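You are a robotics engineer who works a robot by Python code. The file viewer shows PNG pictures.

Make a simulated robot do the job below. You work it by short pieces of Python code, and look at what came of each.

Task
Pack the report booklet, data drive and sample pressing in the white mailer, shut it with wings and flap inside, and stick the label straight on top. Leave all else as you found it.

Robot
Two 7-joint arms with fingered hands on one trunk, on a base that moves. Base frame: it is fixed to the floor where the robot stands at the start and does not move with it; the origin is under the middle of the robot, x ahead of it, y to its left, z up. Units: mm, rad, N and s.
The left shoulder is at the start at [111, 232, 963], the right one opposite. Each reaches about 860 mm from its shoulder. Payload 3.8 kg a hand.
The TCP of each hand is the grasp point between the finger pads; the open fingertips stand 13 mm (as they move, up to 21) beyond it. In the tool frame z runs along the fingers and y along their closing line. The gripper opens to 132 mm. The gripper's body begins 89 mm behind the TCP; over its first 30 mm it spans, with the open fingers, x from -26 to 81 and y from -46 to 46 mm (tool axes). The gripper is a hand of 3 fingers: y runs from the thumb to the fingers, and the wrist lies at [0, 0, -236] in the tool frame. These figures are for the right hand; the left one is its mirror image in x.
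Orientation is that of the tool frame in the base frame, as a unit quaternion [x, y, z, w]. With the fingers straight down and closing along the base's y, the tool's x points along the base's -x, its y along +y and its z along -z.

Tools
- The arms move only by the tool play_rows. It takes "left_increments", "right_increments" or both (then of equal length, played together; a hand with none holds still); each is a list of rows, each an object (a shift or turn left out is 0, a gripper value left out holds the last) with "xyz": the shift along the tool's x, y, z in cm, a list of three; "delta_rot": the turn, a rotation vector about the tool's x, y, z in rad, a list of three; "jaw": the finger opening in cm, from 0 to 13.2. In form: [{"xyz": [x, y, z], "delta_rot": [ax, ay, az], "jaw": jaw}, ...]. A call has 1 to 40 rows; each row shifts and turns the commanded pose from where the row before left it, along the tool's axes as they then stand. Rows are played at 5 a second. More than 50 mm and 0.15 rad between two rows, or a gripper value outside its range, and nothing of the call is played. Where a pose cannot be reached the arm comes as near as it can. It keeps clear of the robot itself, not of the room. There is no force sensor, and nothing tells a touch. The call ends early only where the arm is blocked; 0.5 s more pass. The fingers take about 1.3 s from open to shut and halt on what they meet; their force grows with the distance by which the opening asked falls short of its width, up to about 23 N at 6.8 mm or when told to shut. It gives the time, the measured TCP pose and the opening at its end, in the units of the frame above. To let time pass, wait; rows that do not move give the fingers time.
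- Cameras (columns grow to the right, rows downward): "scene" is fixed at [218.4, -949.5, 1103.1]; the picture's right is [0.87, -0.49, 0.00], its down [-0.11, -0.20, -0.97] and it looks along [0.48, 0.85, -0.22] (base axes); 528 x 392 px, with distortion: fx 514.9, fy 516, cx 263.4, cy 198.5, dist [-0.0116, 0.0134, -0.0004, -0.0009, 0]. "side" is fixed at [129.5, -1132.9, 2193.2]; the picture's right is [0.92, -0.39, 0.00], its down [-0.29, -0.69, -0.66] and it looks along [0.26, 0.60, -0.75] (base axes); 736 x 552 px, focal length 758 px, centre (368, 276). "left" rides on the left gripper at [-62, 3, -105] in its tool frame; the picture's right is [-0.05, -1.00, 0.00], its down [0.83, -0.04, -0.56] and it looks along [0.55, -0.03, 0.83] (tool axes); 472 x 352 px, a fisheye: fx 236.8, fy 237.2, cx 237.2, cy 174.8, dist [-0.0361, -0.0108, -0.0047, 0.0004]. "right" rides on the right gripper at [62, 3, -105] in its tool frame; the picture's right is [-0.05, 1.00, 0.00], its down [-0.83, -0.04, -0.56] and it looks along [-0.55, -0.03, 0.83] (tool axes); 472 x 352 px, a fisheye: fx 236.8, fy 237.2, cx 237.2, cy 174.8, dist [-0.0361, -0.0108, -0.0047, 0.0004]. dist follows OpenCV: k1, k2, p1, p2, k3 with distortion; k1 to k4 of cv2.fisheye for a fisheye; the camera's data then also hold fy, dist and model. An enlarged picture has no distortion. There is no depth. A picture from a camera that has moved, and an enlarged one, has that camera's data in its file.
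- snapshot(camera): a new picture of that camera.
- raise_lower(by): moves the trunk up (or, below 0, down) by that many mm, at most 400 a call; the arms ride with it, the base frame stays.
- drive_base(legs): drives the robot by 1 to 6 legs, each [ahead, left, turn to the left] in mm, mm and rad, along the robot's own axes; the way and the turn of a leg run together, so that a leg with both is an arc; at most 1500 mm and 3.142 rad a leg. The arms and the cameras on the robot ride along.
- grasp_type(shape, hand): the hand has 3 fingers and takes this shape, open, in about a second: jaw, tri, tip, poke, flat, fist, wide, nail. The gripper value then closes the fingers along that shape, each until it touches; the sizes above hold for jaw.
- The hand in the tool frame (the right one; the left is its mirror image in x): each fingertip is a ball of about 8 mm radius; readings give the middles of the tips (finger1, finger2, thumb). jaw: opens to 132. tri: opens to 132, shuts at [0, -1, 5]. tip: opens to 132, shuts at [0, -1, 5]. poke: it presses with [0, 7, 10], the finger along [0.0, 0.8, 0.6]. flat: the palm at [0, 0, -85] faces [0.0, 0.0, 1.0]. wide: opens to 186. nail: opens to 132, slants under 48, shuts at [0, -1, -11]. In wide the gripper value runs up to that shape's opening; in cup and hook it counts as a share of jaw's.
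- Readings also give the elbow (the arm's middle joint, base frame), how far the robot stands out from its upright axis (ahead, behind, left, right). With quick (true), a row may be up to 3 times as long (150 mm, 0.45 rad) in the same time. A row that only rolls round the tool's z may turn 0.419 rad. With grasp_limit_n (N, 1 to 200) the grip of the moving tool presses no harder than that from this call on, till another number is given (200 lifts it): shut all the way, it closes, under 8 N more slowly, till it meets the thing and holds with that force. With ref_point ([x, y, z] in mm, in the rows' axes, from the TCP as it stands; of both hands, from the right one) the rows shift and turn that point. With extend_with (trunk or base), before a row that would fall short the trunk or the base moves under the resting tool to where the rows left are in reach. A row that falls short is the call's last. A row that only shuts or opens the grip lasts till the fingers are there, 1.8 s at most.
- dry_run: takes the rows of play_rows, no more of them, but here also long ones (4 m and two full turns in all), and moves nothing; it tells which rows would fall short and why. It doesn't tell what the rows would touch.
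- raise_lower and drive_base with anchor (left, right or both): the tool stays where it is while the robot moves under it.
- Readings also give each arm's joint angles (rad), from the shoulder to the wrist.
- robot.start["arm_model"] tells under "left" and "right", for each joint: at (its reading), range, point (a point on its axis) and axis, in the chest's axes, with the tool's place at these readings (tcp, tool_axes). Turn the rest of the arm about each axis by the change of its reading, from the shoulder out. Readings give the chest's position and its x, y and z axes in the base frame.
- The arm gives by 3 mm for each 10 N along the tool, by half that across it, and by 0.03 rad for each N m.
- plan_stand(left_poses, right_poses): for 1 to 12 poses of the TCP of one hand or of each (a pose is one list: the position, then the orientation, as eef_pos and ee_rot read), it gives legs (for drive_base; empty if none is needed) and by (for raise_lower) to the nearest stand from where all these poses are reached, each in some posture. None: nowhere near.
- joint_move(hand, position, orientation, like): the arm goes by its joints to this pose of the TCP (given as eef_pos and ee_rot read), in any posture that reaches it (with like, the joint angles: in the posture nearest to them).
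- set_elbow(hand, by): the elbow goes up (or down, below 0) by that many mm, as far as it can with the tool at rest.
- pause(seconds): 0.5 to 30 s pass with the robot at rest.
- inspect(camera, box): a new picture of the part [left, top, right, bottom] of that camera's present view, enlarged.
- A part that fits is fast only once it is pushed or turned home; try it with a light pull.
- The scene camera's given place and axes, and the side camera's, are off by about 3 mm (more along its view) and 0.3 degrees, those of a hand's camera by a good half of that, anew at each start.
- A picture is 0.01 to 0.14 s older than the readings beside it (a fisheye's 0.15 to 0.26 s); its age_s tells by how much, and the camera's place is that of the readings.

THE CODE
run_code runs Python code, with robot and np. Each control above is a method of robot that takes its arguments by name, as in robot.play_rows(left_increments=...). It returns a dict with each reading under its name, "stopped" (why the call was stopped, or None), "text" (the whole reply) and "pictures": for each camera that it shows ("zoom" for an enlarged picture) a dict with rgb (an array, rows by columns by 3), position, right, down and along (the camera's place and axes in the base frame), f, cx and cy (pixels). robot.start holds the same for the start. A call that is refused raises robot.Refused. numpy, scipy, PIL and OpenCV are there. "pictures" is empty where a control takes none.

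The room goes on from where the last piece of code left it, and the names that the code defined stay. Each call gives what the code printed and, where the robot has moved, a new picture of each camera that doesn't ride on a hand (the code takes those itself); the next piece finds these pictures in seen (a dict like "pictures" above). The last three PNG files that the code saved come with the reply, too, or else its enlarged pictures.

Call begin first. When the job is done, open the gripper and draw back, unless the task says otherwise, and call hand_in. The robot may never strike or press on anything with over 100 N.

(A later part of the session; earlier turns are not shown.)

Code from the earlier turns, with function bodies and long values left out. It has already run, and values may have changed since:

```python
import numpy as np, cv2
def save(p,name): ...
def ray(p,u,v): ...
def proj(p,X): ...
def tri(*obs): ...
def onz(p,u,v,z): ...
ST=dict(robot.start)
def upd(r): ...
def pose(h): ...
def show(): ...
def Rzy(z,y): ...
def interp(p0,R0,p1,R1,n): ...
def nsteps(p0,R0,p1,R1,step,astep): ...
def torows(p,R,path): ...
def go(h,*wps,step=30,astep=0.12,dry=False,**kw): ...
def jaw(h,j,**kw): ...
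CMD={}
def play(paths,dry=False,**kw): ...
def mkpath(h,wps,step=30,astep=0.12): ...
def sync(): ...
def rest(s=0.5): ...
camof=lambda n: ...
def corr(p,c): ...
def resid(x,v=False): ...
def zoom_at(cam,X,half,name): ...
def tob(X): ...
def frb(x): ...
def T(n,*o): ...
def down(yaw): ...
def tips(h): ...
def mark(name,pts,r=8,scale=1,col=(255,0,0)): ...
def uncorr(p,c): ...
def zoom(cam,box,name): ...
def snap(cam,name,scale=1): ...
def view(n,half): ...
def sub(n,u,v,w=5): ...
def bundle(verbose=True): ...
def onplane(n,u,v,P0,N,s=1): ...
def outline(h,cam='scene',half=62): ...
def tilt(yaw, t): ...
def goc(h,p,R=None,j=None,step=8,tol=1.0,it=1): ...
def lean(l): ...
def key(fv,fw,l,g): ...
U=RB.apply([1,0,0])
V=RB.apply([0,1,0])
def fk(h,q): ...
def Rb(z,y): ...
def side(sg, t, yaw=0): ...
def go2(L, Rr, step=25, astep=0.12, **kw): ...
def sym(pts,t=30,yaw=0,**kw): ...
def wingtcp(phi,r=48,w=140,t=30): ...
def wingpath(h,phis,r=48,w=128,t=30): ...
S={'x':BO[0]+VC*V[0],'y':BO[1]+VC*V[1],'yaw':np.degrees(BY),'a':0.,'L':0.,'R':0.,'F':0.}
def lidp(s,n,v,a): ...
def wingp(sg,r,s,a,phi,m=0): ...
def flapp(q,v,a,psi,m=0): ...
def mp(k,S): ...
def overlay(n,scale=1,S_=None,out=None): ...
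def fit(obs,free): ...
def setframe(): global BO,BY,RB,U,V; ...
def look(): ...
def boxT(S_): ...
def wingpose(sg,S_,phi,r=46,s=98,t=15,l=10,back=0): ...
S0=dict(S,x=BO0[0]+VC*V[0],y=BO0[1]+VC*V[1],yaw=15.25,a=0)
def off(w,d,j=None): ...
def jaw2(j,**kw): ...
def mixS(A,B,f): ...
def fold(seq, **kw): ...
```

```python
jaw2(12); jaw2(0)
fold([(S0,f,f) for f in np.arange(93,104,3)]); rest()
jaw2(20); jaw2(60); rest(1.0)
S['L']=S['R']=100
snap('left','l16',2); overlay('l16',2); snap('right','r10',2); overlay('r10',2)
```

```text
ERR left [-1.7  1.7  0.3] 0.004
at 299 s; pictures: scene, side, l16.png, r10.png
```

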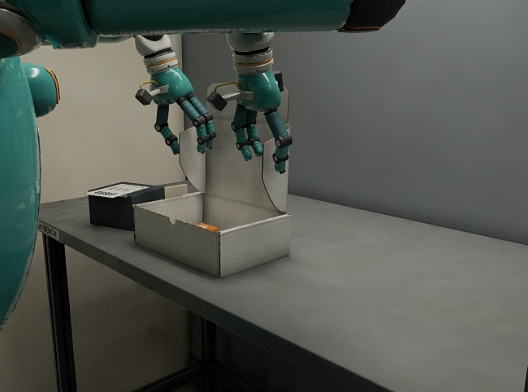

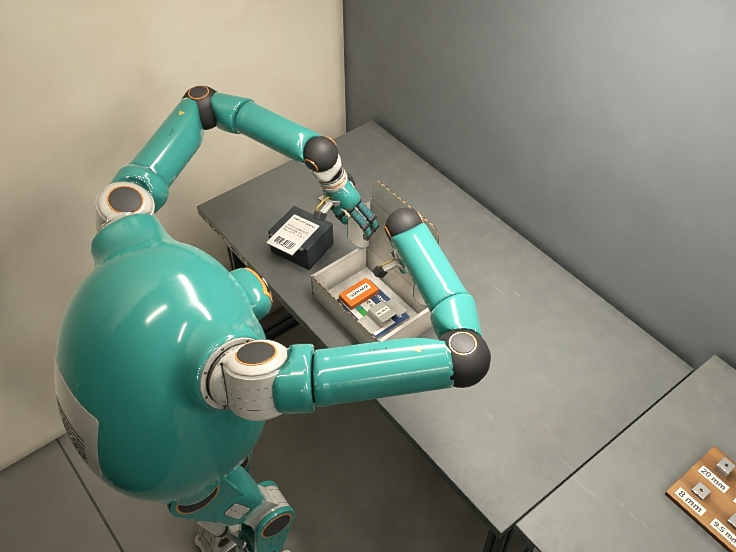

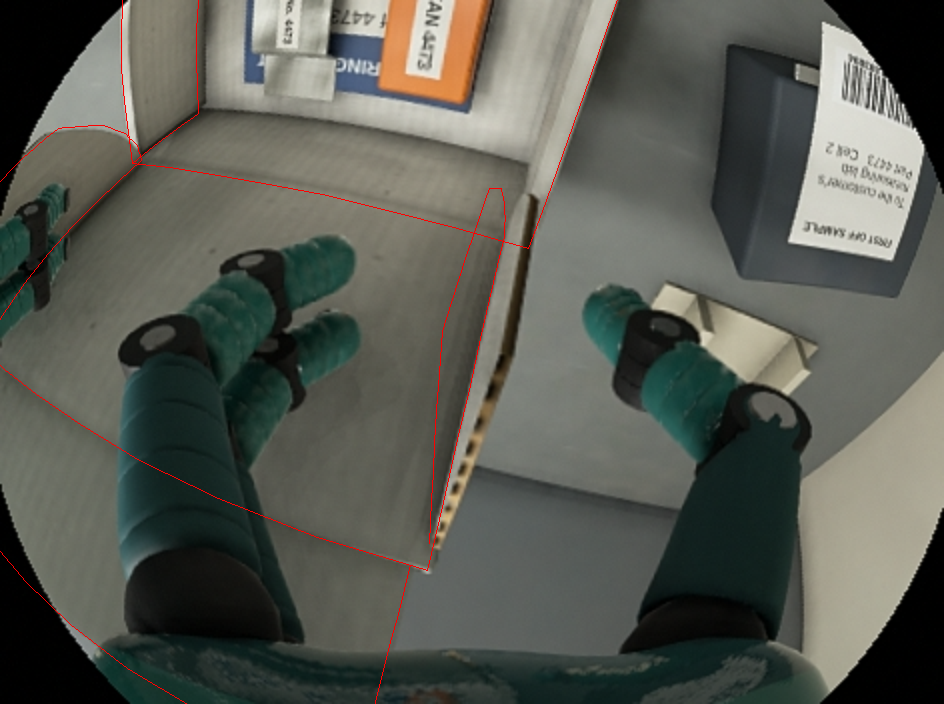

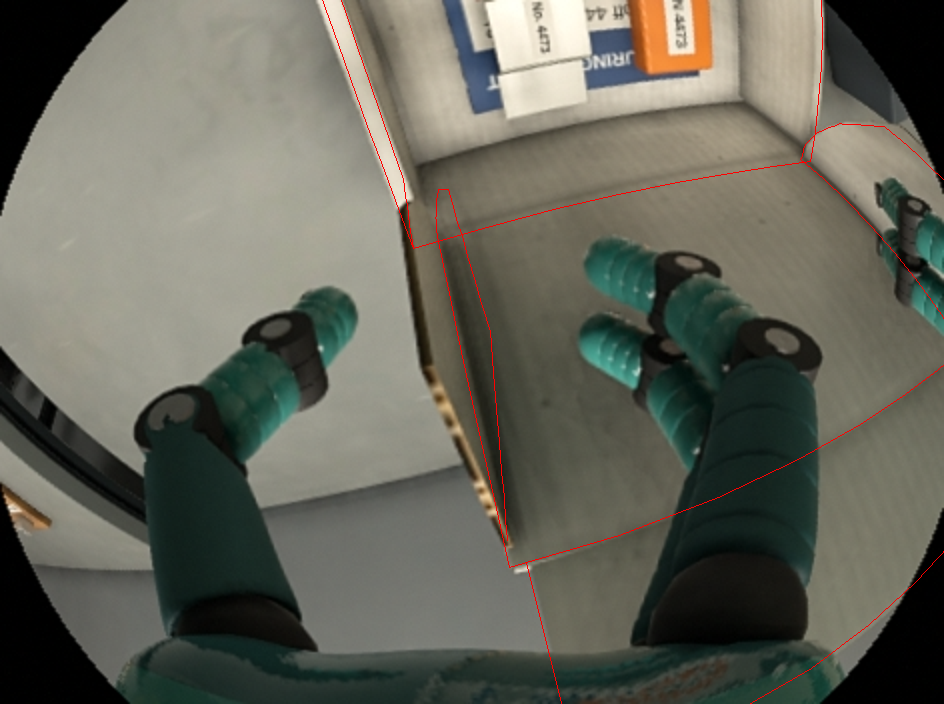

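```python
fold([(S0,f,f) for f in (98,94,90,88)])
jaw2(12); jaw2(0)
fold([(S0,f,f) for f in np.arange(84,47,-4)]); rest(1.0)
fold([(S0,f,f) for f in np.arange(52,81,4)]); rest()
jaw2(20); jaw2(60); rest(1.0)
S['L']=S['R']=80
snap('left','l16',2); overlay('l16',2); snap('right','r10',2); overlay('r10',2)
```

```text
ERR left [-1.3  0.9  1.5] 0.003
ERR left [-2.6 -0.6  0.8] 0.005
at 313 s; pictures: scene, side, l16.png, r10.png
```

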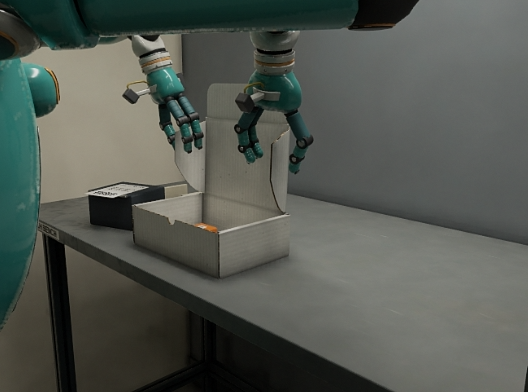

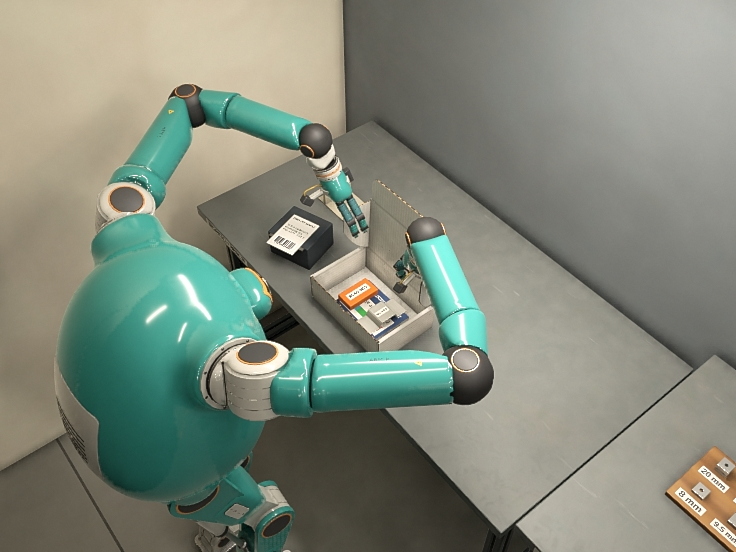

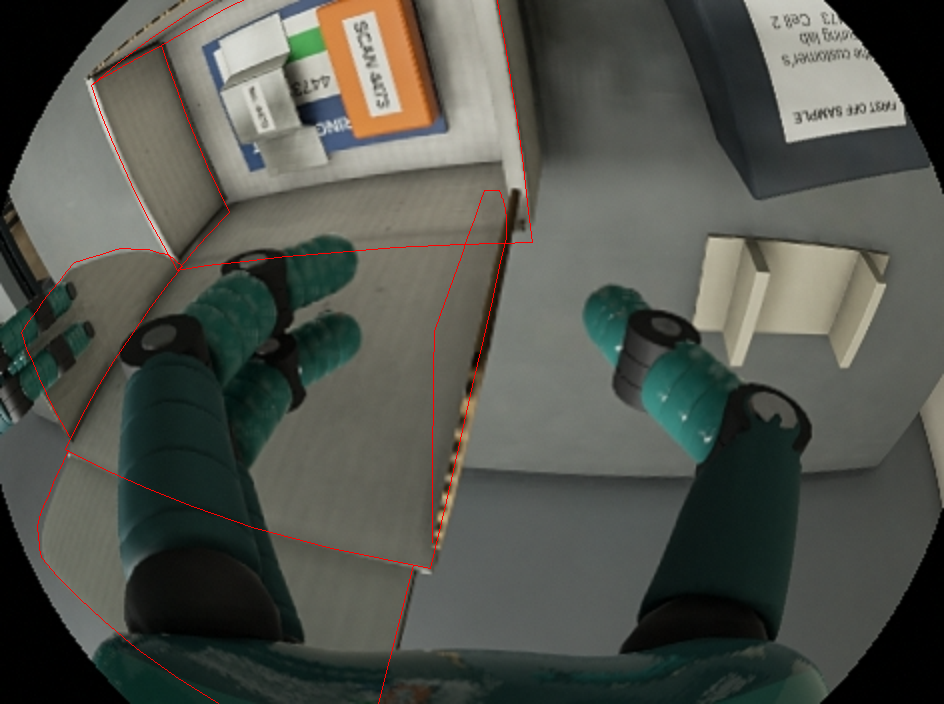

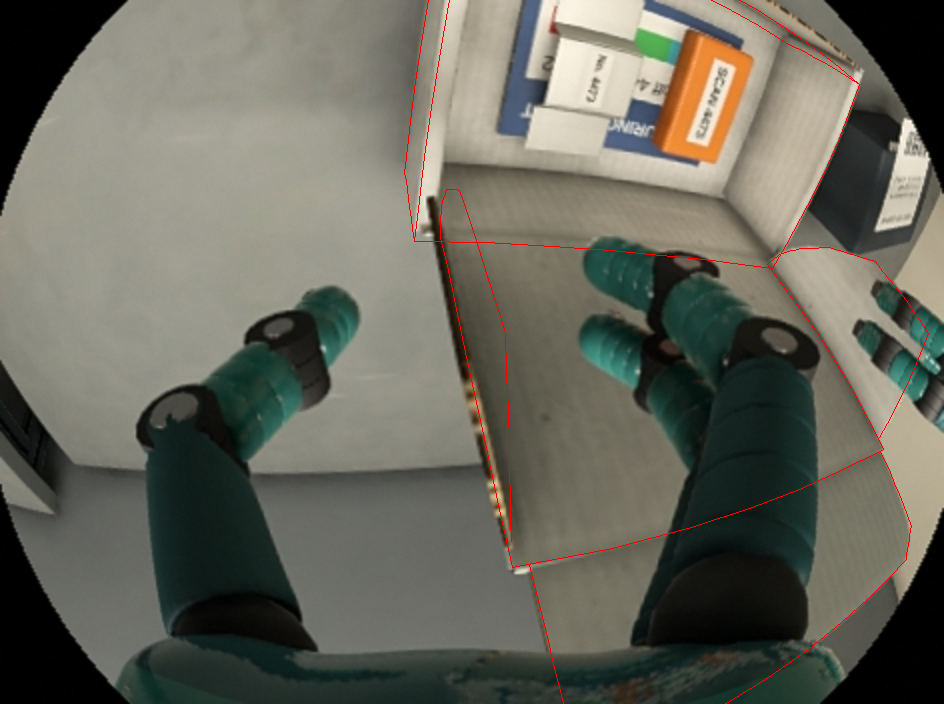

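```python
wl,wr=CMD['left'],CMD['right']
go2([off(wl,[0,0,60]-10*U),off(wl,[0,0,130]-40*U+40*V)],[off(wr,[0,0,60]-10*U),off(wr,[0,0,130]-40*U-40*V)],step=15)
go2([(frb([60,280,320]),down(-74.75))],[(frb([60,-280,320]),down(105.25))]); rest(); look()
def flappose(sg,S_,psi,q=44,v=66,t=38,l=10,fin=True,back=0):
    a=S_['a']; o,Rw=boxT(S_)
    P=flapp(q,sg*v,a,psi); eq=flapp(q+1,sg*v,a,psi)-P; ev=np.array([0,sg,0]); em=flapp(q,sg*v,a,psi,1)-P
    t=np.radians(t); l=np.radians(l)
    body=(eq*np.cos(t)+ev*np.sin(t))*np.cos(l)+em*np.sin(l)
    R=Rw*Rzy(-body,-em if fin else em)
    return o+Rw.apply(P)-R.apply([0,0.5,3.5+back]),R
for fin in (True,False):
    go('right',flappose(-1,S0,0,fin=fin,back=60),flappose(-1,S0,0,fin=fin),flappose(-1,S0,35,fin=fin),flappose(-1,S0,70,fin=fin),flappose(-1,S0,102,fin=fin),flappose(-1,S0,70,fin=fin,back=70),dry=True)
```

```text
ERR left [-3.7  2.2  3. ] 0.004
ERR right [-0.7 -2.5 -0.1] 0.004
every row is in reach
right fingertips at the last pose, as now bent (base frame): [[592.0, -236.0, 1039.0], [574.0, -222.0, 1044.0], [615.0, -213.0, 1109.0]]
every row is in reach
right fingertips at the last pose, as now bent (base frame): [[605.0, -205.0, 1109.0], [624.0, -220.0, 1104.0], [582.0, -230.0, 1040.0]]
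at 317 s; pictures: scene, side, dd.png, ss.png
```

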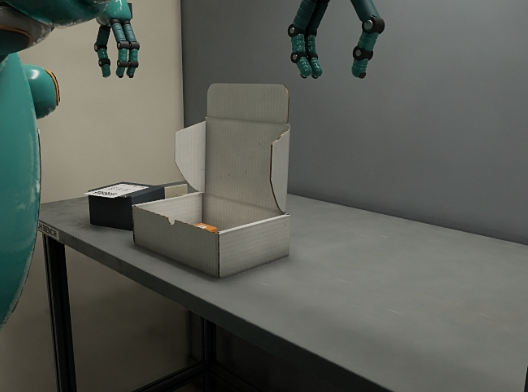

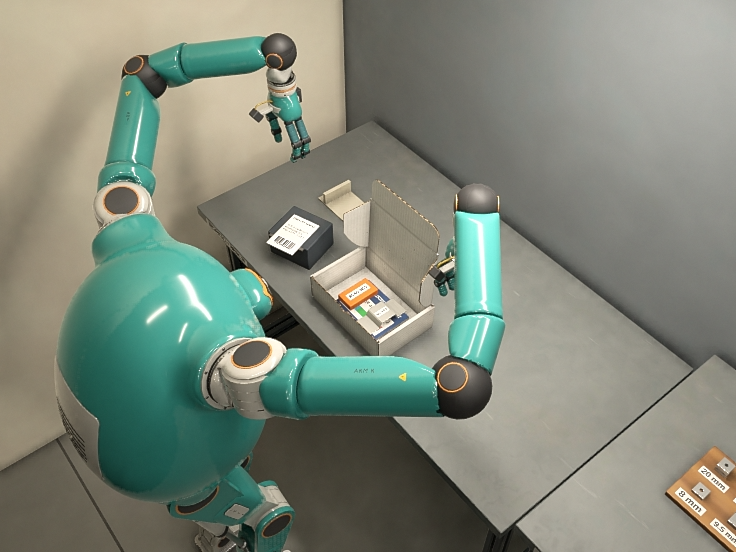

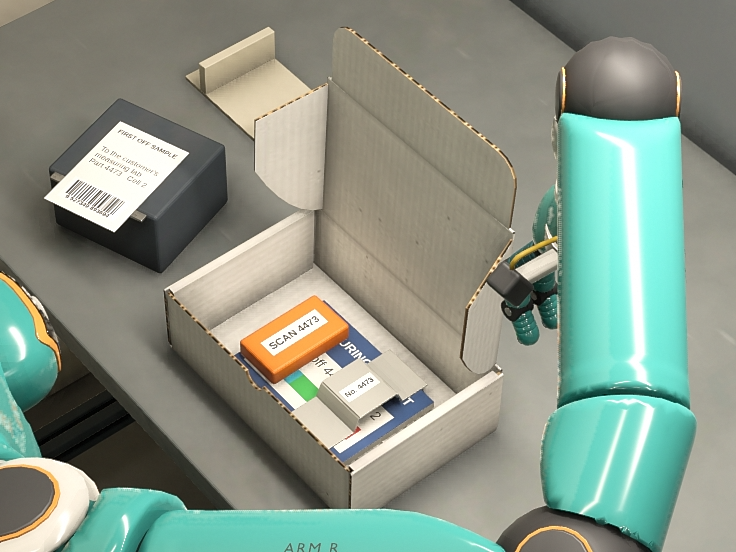

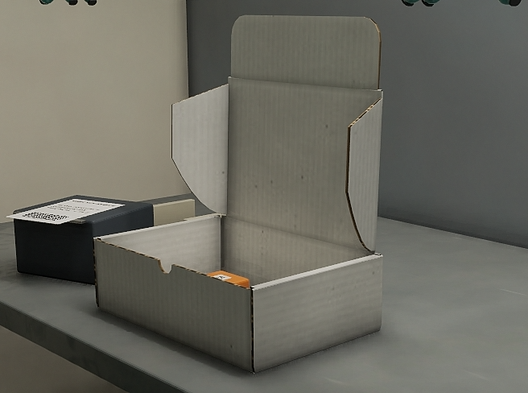

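```python
fit([('bFLt','dd',164,289),('bFRt','dd',351,472),('bBRt','dd',503,372),('bBRb','dd',498,427),('lL','dd',330,79),('wL5','dd',255,120),('wL4','dd',255,171),('wR5','dd',467,306),('wR4','dd',461,359),
('bFLt','ss',93,238),('bFRt','ss',253,289),('bFRb','ss',254,372),('bBRt','ss',383,256),('bBRb','ss',381,329),('lL','ss',229,76),('lR','ss',380,90),('wL5','ss',171,104),('wL4','ss',172,158),('wR5','ss',350,126),('wR4','ss',348,192)],['x','y','yaw','a','L','R'])
kw=dict(fin=False,l=0,t=36)
wl,wr=flappose(1,S,0,**kw),flappose(-1,S,0,**kw)
bl,br=flappose(1,S,0,back=75,**kw),flappose(-1,S,0,back=75,**kw)
go2([off(bl,[0,0,30]+60*V,40),off(bl,[0,0,0],40)],[off(br,[0,0,30]-60*V,40),off(br,[0,0,0],40)],step=22)
go2([wl],[wr],step=10); rest(); show()
snap('left','l16',2); overlay('l16',2); snap('right','r10',2); overlay('r10',2)
```

```text
{'x': 496.0, 'y': -135.5, 'yaw': 15.6, 'a': -3.5, 'L': 74.1, 'R': 70.2, 'F': 0.0} res mm [3.3 1.  1.1 1.4 3.4 0.5 1.2 2.6 0.4 2.8 0.5 0.7 1.5 0.4 1.2 1.1 1.2 1.7 0.5 1.9]
ERR right [-2.3 -1.4  0.7] 0.005
ERR left [-2.  -0.6 -0.8] 0.002
ERR right [ 0.  -1.6  2.6] 0.005
left [ 638.7  -24.8 1074.6] y [ 0.96  0.27 -0.06] z [ 0.11 -0.58 -0.81] gap 40.4 q [ 1.77  0.98 -1.26  1.34  2.22 -1.27  0.73] elb [340.2, 230.1, 1231.7]
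right [ 677.6 -157.  1077.9] y [ 0.96  0.27 -0.06] z [-0.21  0.55 -0.81] gap 41.7 q [ 1.73  0.96 -1.19  1.32  2.17 -1.32  0.73] elb [545.5, -521.7, 1224.2]
t 324.3 base [132.0, -233.4, 0.267] trunk [-462.0, 19.0]
at 324 s; pictures: scene, side, l16.png, r10.png
```

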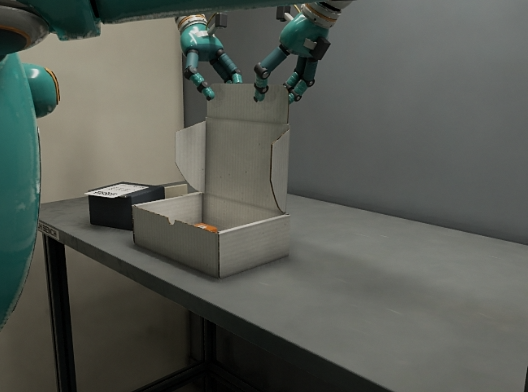

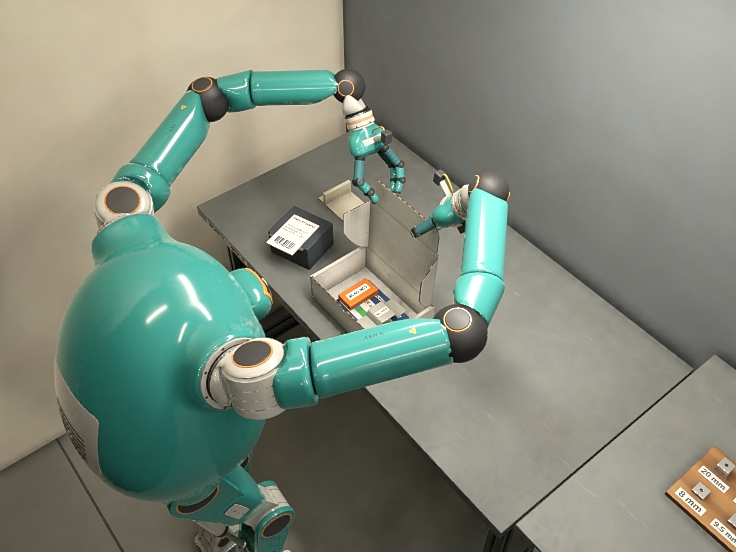

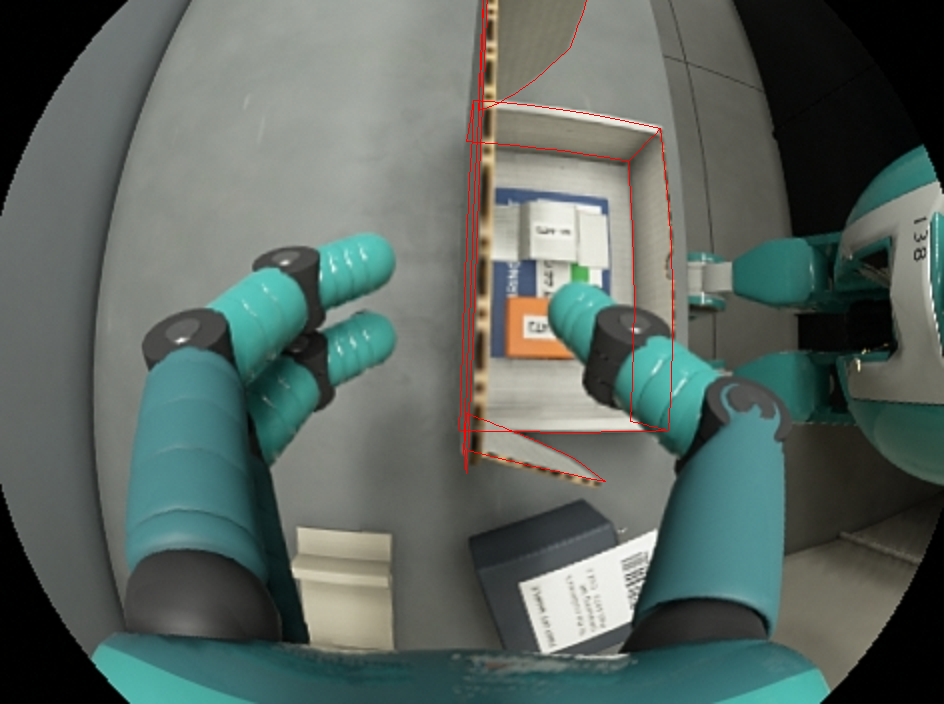

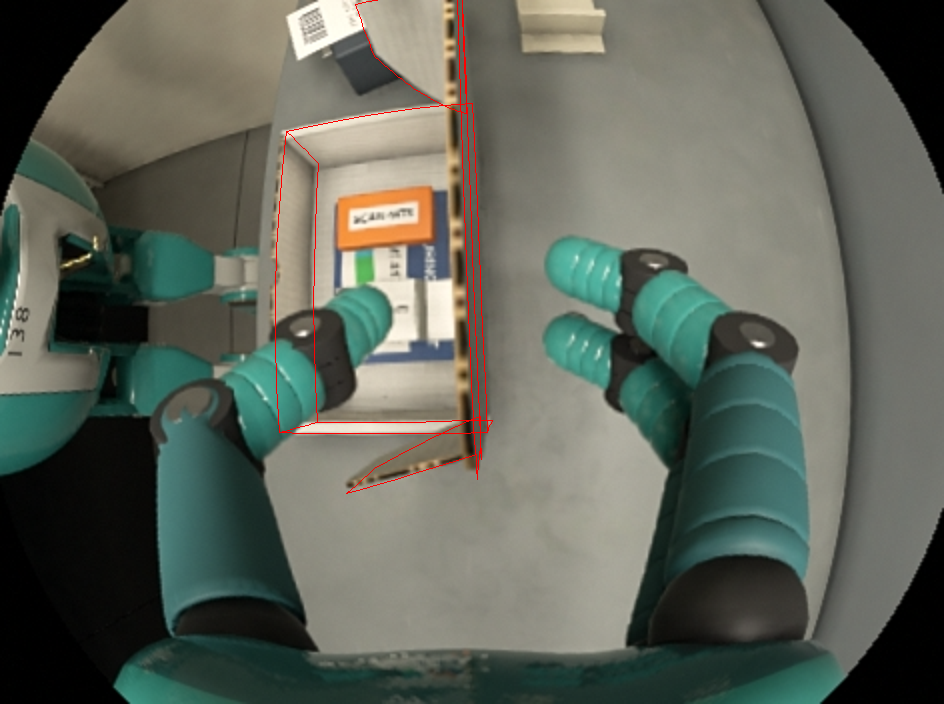

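```python
jaw2(12); jaw2(0); rest(); print(ST['left_finger_gap'],ST['right_finger_gap'])
def ffold(psis): return play({'left':[flappose(1,S,f,**kw) for f in psis],'right':[flappose(-1,S,f,**kw) for f in psis]})
ffold(np.arange(3,55,3.0)); rest(); S['F']=54
snap('left','l16',2); overlay('l16',2); snap('right','r10',2); overlay('r10',2); show()
```

```text
0.1 0.4
ERR left [-1.4  1.2  1.9] 0.004
ERR right [-2.5 -1.1  2.9] 0.008
left [ 602.   -33.6 1060. ] y [0.61 0.17 0.77] z [ 0.76 -0.4  -0.51] gap 0.1 q [ 1.58  1.32 -1.3   2.27  0.8  -0.65  1.48] elb [247.8, 298.0, 1221.1]
right [ 637.5 -166.9 1060.9] y [0.61 0.17 0.77] z [ 0.44  0.74 -0.51] gap 1.4 q [ 1.5   1.32 -1.2   2.26  0.87 -0.66  1.38] elb [496.3, -640.4, 1205.1]
t 332.8 base [132.0, -233.4, 0.267] trunk [-462.0, 19.0]
at 333 s; pictures: scene, side, l16.png, r10.png
```

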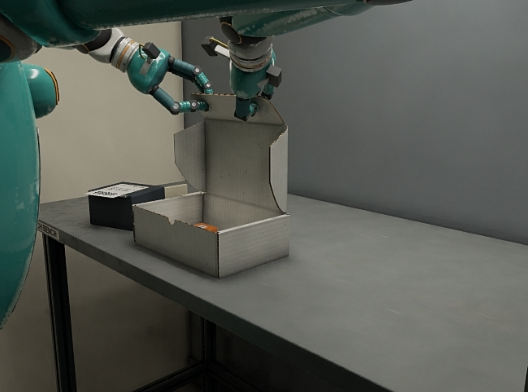

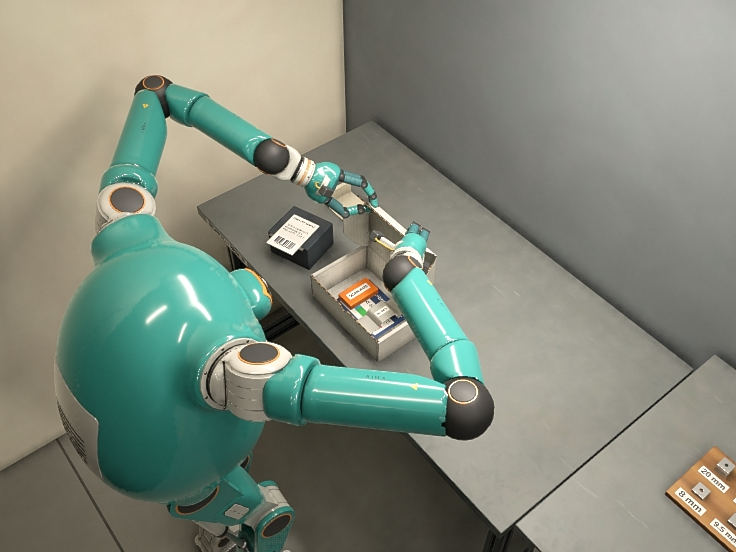

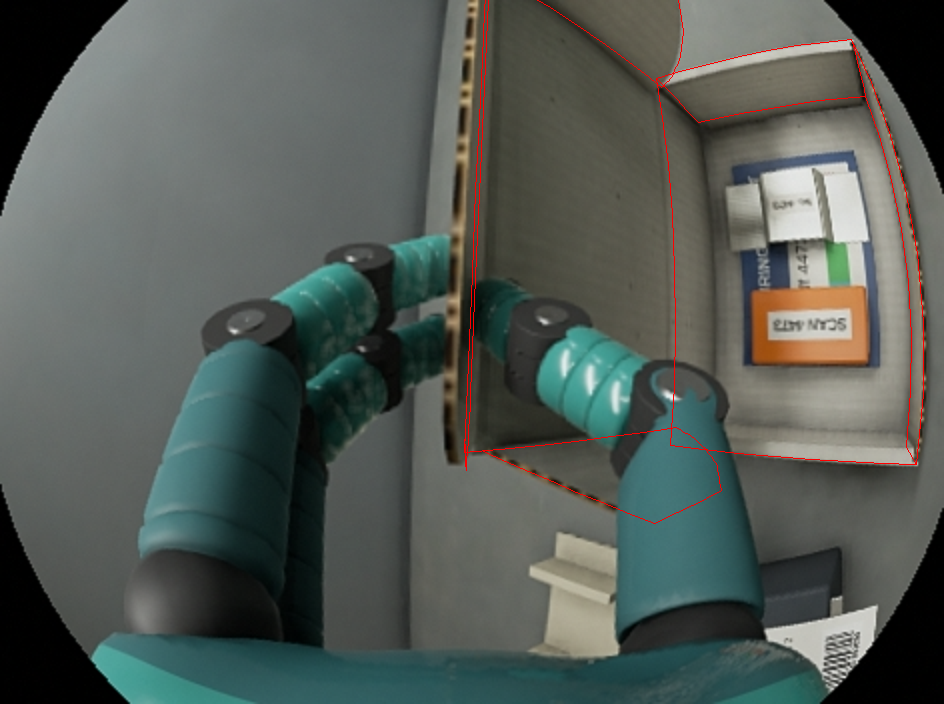

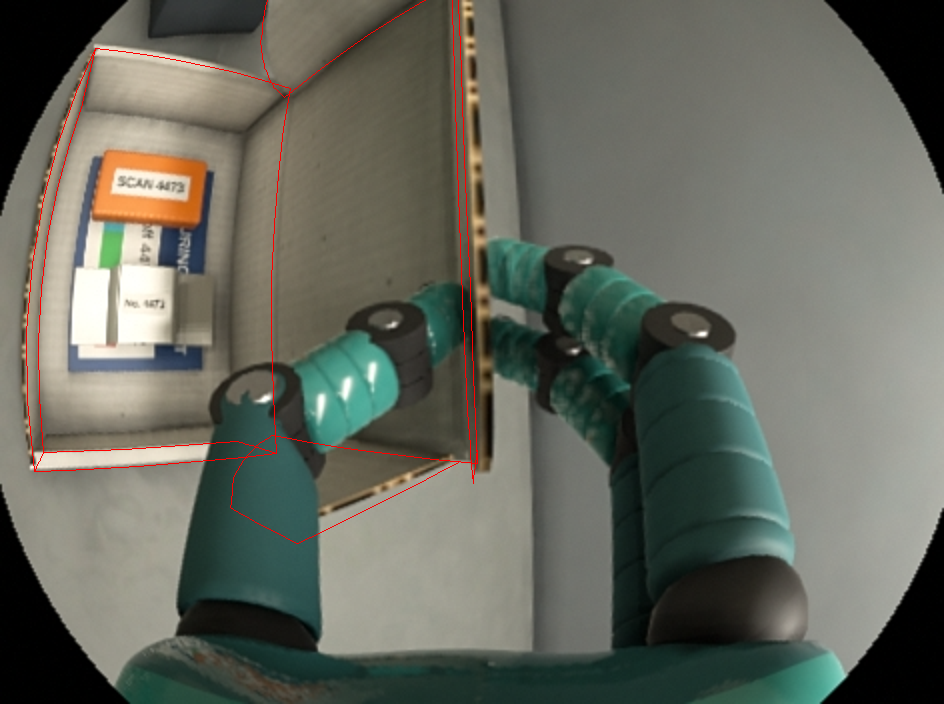

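```python
ffold(np.arange(57,103,3.0)); rest(1.0); S['F']=102; show()
snap('right','r11',2); overlay('r11',2)
ffold(np.arange(99,71,-3.0)); jaw2(15); jaw2(40); rest(1.0); S['F']=72
snap('right','r10',2); overlay('r10',2)
```

```text
ERR left [-2.2  1.1 -0.5] 0.002
ERR right [-2.3 -0.3  0.4] 0.008
left [ 591.8  -36.3 1020.6] y [-0.14 -0.04  0.99] z [ 0.93 -0.35  0.12] gap 0.1 q [ 0.83  1.06 -1.07  2.24 -0.86 -0.7   1.76] elb [196.6, 289.1, 1032.4]
right [ 628.3 -168.8 1021.5] y [-0.15 -0.05  0.99] z [0.61 0.78 0.13] gap 1.0 q [ 0.7   1.01 -0.91  2.22 -0.83 -0.58  1.66] elb [430.8, -650.9, 1005.9]
t 337.5 base [132.0, -233.4, 0.267] trunk [-462.0, 19.0]
ERR left [-2.7  2.1 -1. ] 0.003
at 343 s; pictures: scene, side, r11.png, r10.png
```

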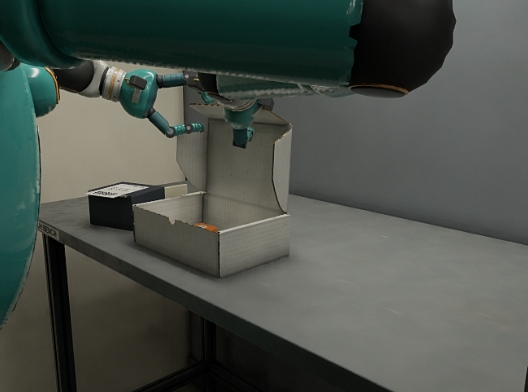

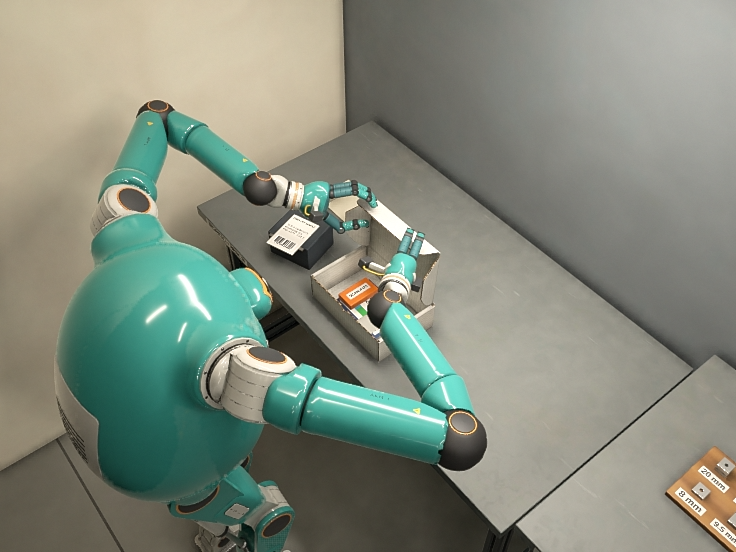

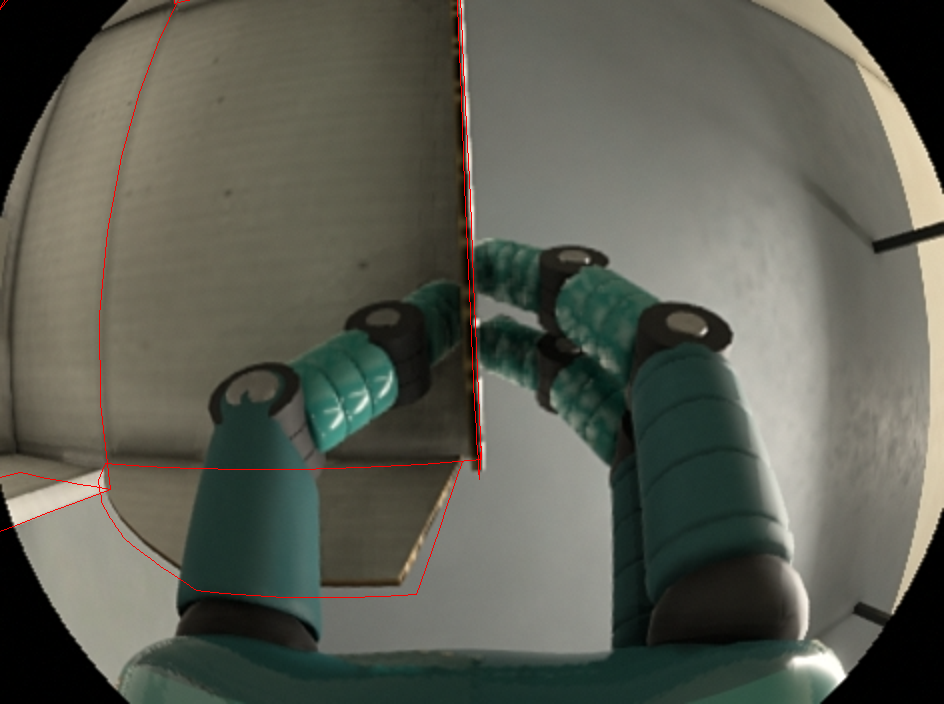

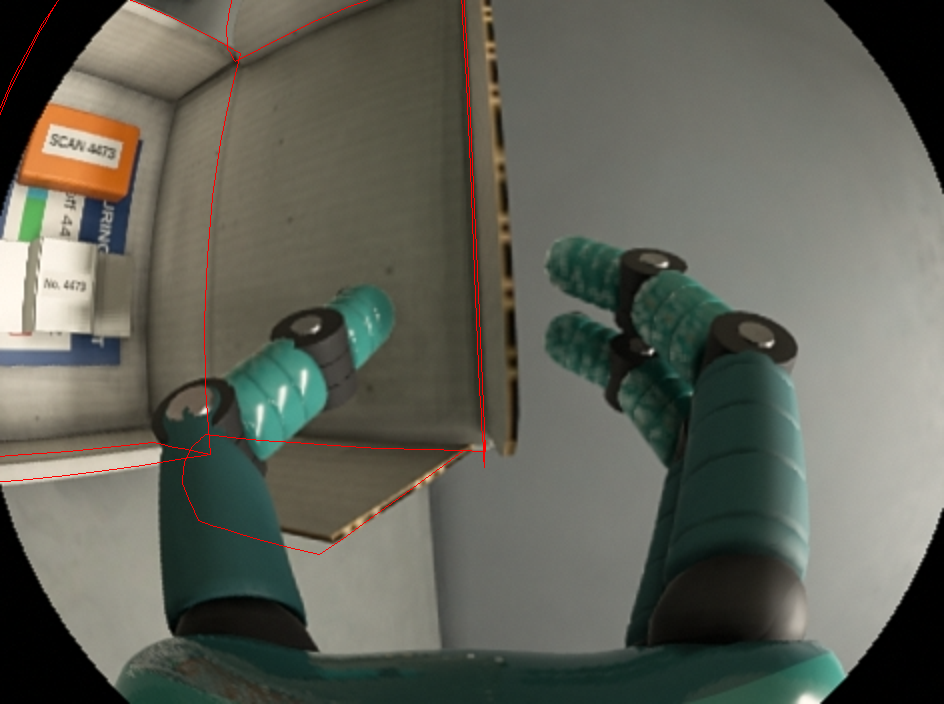

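```python
bl,br=flappose(1,S,70,back=60,**kw),flappose(-1,S,70,back=60,**kw)
go2([bl],[br],step=12)
setframe(); VC=0
go2([(frb([70,190,260]),side(1,30,30),6),(frb([100,230,200]),side(1,30),6)],[(frb([70,-190,260]),side(-1,30,30),6),(frb([100,-230,200]),side(-1,30),6)]); rest(); show()
S['F']=65
snap('left','l16',2); snap('right','r10',2); zoom('side',[280,170,490,372],'dd')
```

```text
ERR left [-2.4  0.4 -2.5] 0.006
ERR right [-0.5 -1.8 -2.1] 0.002
ERR left [-2.1  1.  -1.3] 0.006
ERR right [-0.3 -2.4 -1.7] 0.009
left [528.  114.  997.7] y [ 0.14 -0.48  0.87] z [ 0.23 -0.84 -0.5 ] gap 6.6 q [ 0.75  1.12 -0.28  1.56  2.17 -1.41 -1.19] elb [180.5, 307.5, 1055.8]
right [ 653.8 -332.5  997. ] y [-0.14  0.48  0.87] z [-0.23  0.84 -0.5 ] gap 5.7 q [ 0.76  1.09 -0.25  1.52  2.15 -1.45 -1.2 ] elb [448.4, -664.4, 1049.9]
t 349.9 base [132.0, -233.4, 0.267] trunk [-462.0, 19.0]
at 350 s; pictures: scene, side, l16.png, r10.png, dd.png
```

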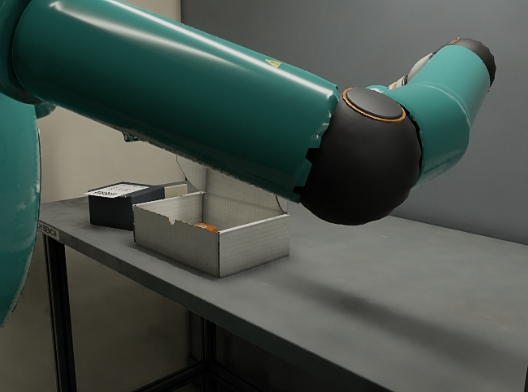

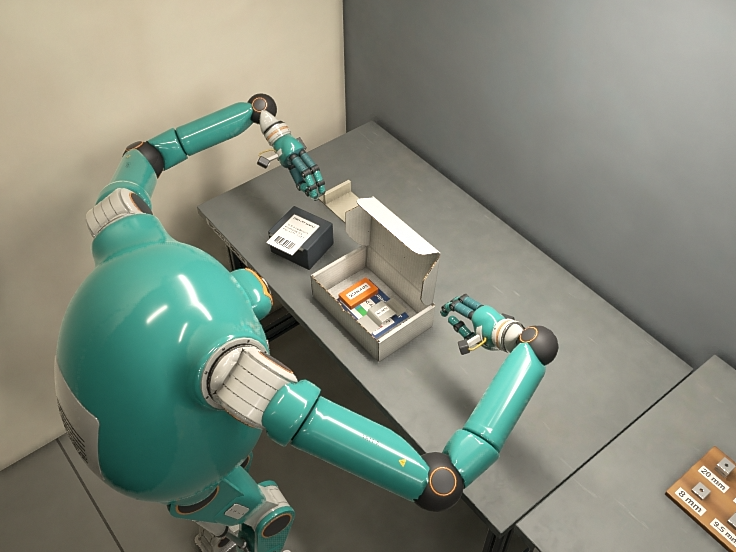

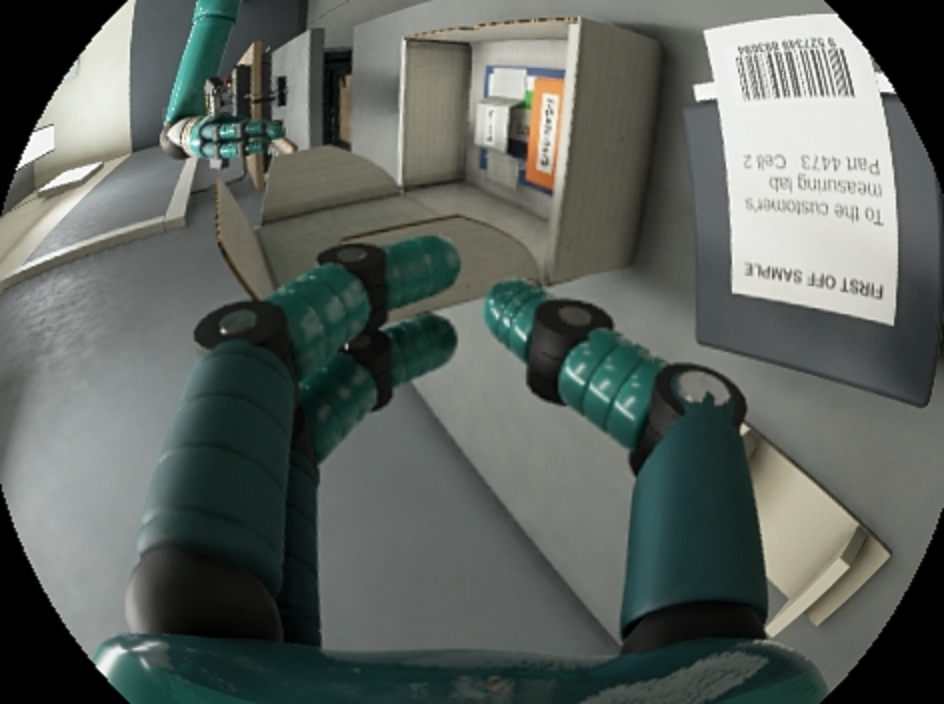

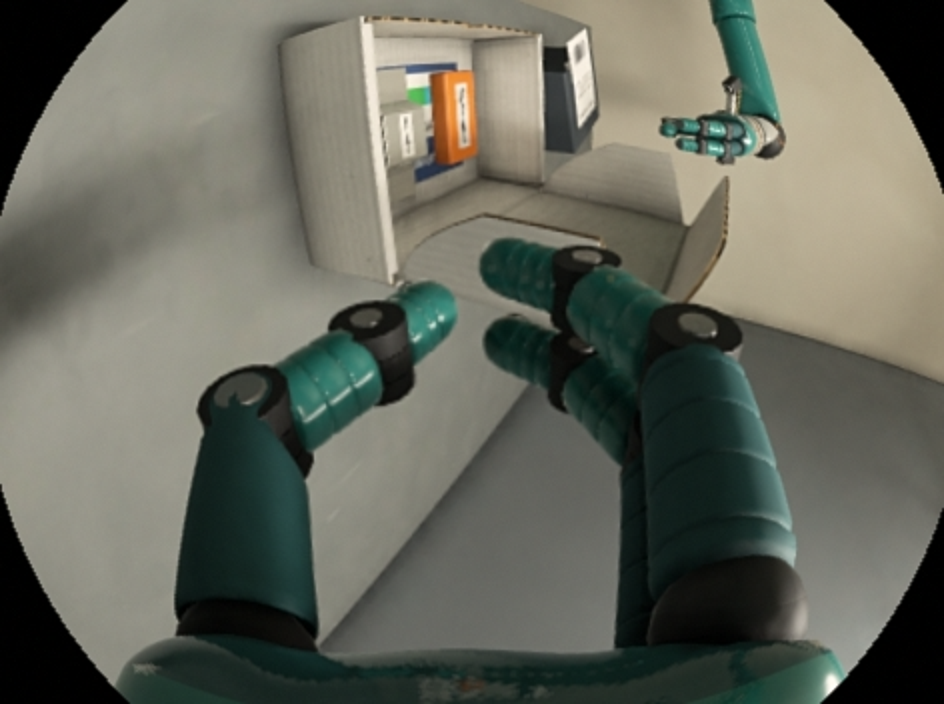

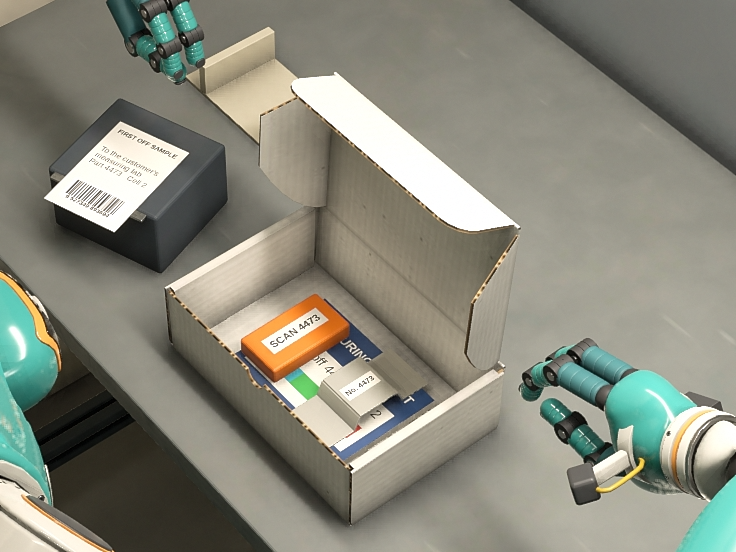

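```python
def h2(n,d): return [(k,n,u/2-.25,v/2-.25) for k,(u,v) in d.items()]
def h1(n,d): return [(k,n,u,v) for k,(u,v) in d.items()]
fit(h1('dd',dict(bFLt=(165,287),bFRt=(352,470),bFRb=(351,524),bBRt=(504,370),bBRb=(498,426),lL=(336,73),lR=(518,229),wL5=(261,115),wL4=(260,165),wR5=(472,301),wR4=(466,354)))+
 h2('r10',dict(bFRt=(361,17),bFRb=(280,44),bBRt=(388,283),bBRb=(311,265),bFLt=(543,35),wR4=(485,215),wR5=(604,240),wL4=(611,143),wL5=(670,153),fL2=(727,176)))+
 h2('l16',dict(bFLt=(581,17),bFLb=(661,41),bBLb=(634,264),bFRt=(402,37),wL4=(459,215),wL5=(340,239),wR4=(331,145),wR5=(272,155),fR2=(217,180))),['x','y','yaw','a','L','R','F'])
setframe(); overlay('dd'); overlay('r10',2)
```

```text
{'x': 495.7, 'y': -135.3, 'yaw': 16.0, 'a': -6.0, 'L': 70.8, 'R': 70.9, 'F': 69.7} res mm [0.6 1.  1.  2.3 1.6 2.6 1.3 3.7 5.7 1.2 2.4 2.7 2.9 1.  1.3 3.1 1.6 1.1 7.1 5.2 2.7 1.1 4.5 1.3 2.6 4.  1.5 5.8 2.5 1.4]
at 350 s; pictures: dd.png, r10.png
```

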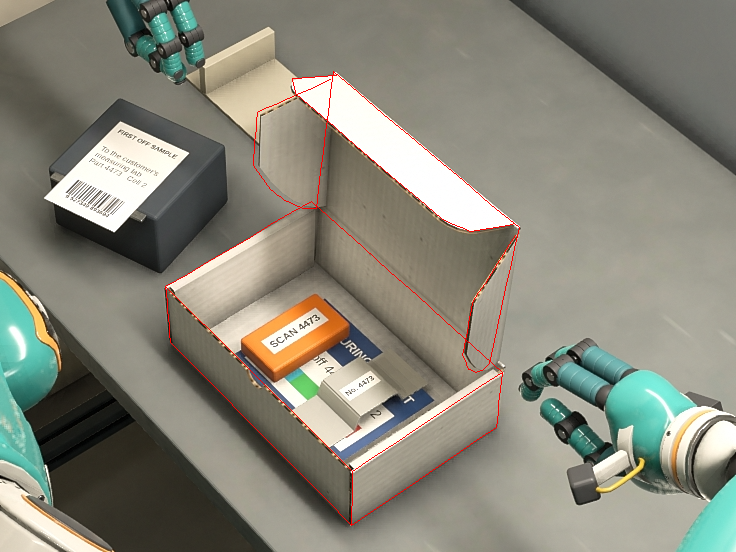

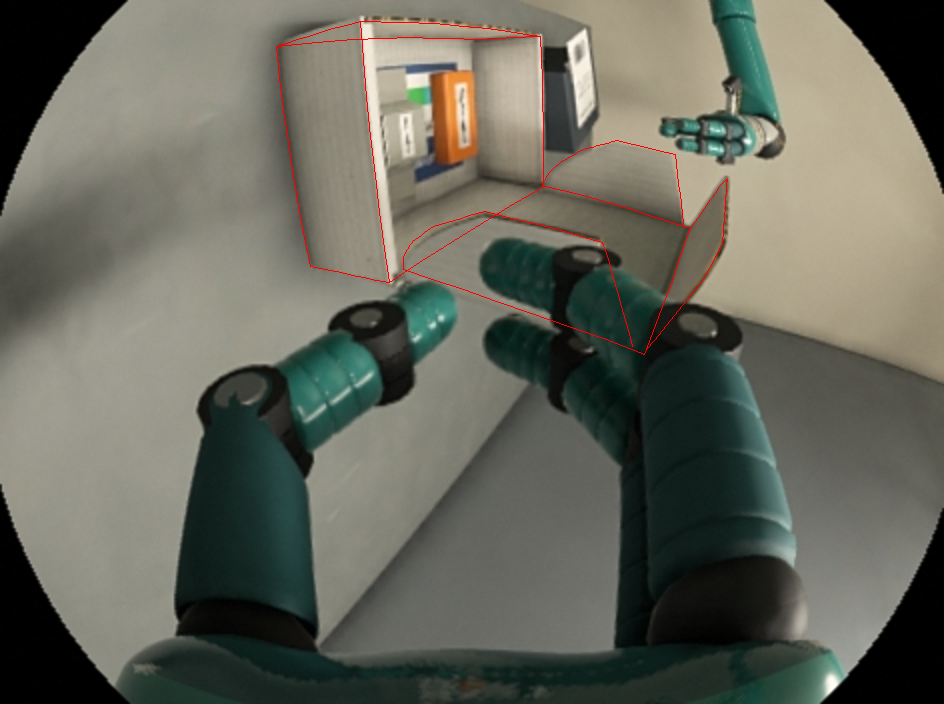

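```python
def corner(sg,a,phi=96,g=36,gam=28,s=114,out=0,ah=None,lift=0):
    ah=0.5*a+28 if ah is None else ah
    H=lidp(0,0,0,a); es=lidp(1,0,0,a)-H; en=lidp(0,1,0,a)-H
    enh=lidp(0,1,0,ah)-lidp(0,0,0,ah); eo=np.array([0,sg,0.]); c,sn=np.cos(np.radians(gam)),np.sin(np.radians(gam))
    Rl=Rzy(-eo*c+enh*sn,-enh*c-eo*sn)
    fb=[Rl.apply([x,g/2+7.5,5.2]) for x in(12,-12)]; tb=Rl.apply([0,-g/2-8.5,4])
    n0=-9.8-lift-max(f@en for f in fb); s0=s-np.mean([f@es for f in fb])
    nt=n0+tb@en; f=np.radians(phi)
    ot=111+9.5/np.sin(f)+nt/np.tan(f)+out
    P=H+es*s0+en*n0+eo*(ot-tb@eo)
    o,Rw=boxT(S); return o+Rw.apply(P),Rw*Rl,g
for a in(-6,20,40,58):
    p,R,_=corner(-1,a); print(a,tob(p).round(0),[tob(p+R.apply(t)).round(0) for t in([12,25.5,5],[-12,25.5,5],[0,-26.5,4],[0,-55,-43],[0,0,-236])])
for h,sg in(('left',1),('right',-1)):
    go(h,corner(sg,-6,out=45,lift=8),corner(sg,-6),corner(sg,20),corner(sg,40),corner(sg,60),dry=True)
```

```text
-6 [ 167. -109.  179.] [array([180., -93., 199.]), array([190., -93., 177.]), array([ 144., -118.,  169.]), array([ 141., -173.,  167.]), array([ 268., -318.,  226.])]
20 [ 115. -109.  175.] [array([124., -92., 197.]), array([139., -92., 178.]), array([  95., -117.,  160.]), array([  93., -172.,  158.]), array([ 203., -317.,  244.])]
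40 [  80. -108.  156.] [array([ 84., -92., 179.]), array([102., -92., 163.]), array([  63., -117.,  137.]), array([  61., -172.,  135.]), array([ 154., -317.,  238.])]
58 [  55. -108.  128.] [array([ 56., -92., 152.]), array([ 76., -92., 138.]), array([  41., -117.,  107.]), array([  40., -172.,  104.]), array([ 116., -316.,  221.])]
left hand would fall short: row 1 (row 1: joint 6 at its end (1 is at the shoulder); short by 11.0 mm and 0.105 rad; another posture of the arm reaches the last pose; with extend_with the robot looks for a place from which the rows are in reach)
left fingertips at the last pose, as now bent (base frame): [[511.0, -26.0, 935.0], [531.0, -21.0, 922.0], [508.0, -15.0, 912.0]]
right hand would fall short: row 1, 2 (row 1: joint 6 at its end (1 is at the shoulder); short by 19.0 mm and 0.192 rad; another posture of the arm reaches the last pose; with extend_with the robot looks for a place from which the rows are in reach)
right fingertips at the last pose, as now bent (base frame): [[567.0, -217.0, 935.0], [587.0, -212.0, 922.0], [570.0, -229.0, 912.0]]
at 350 s; pictures: scene, side
```

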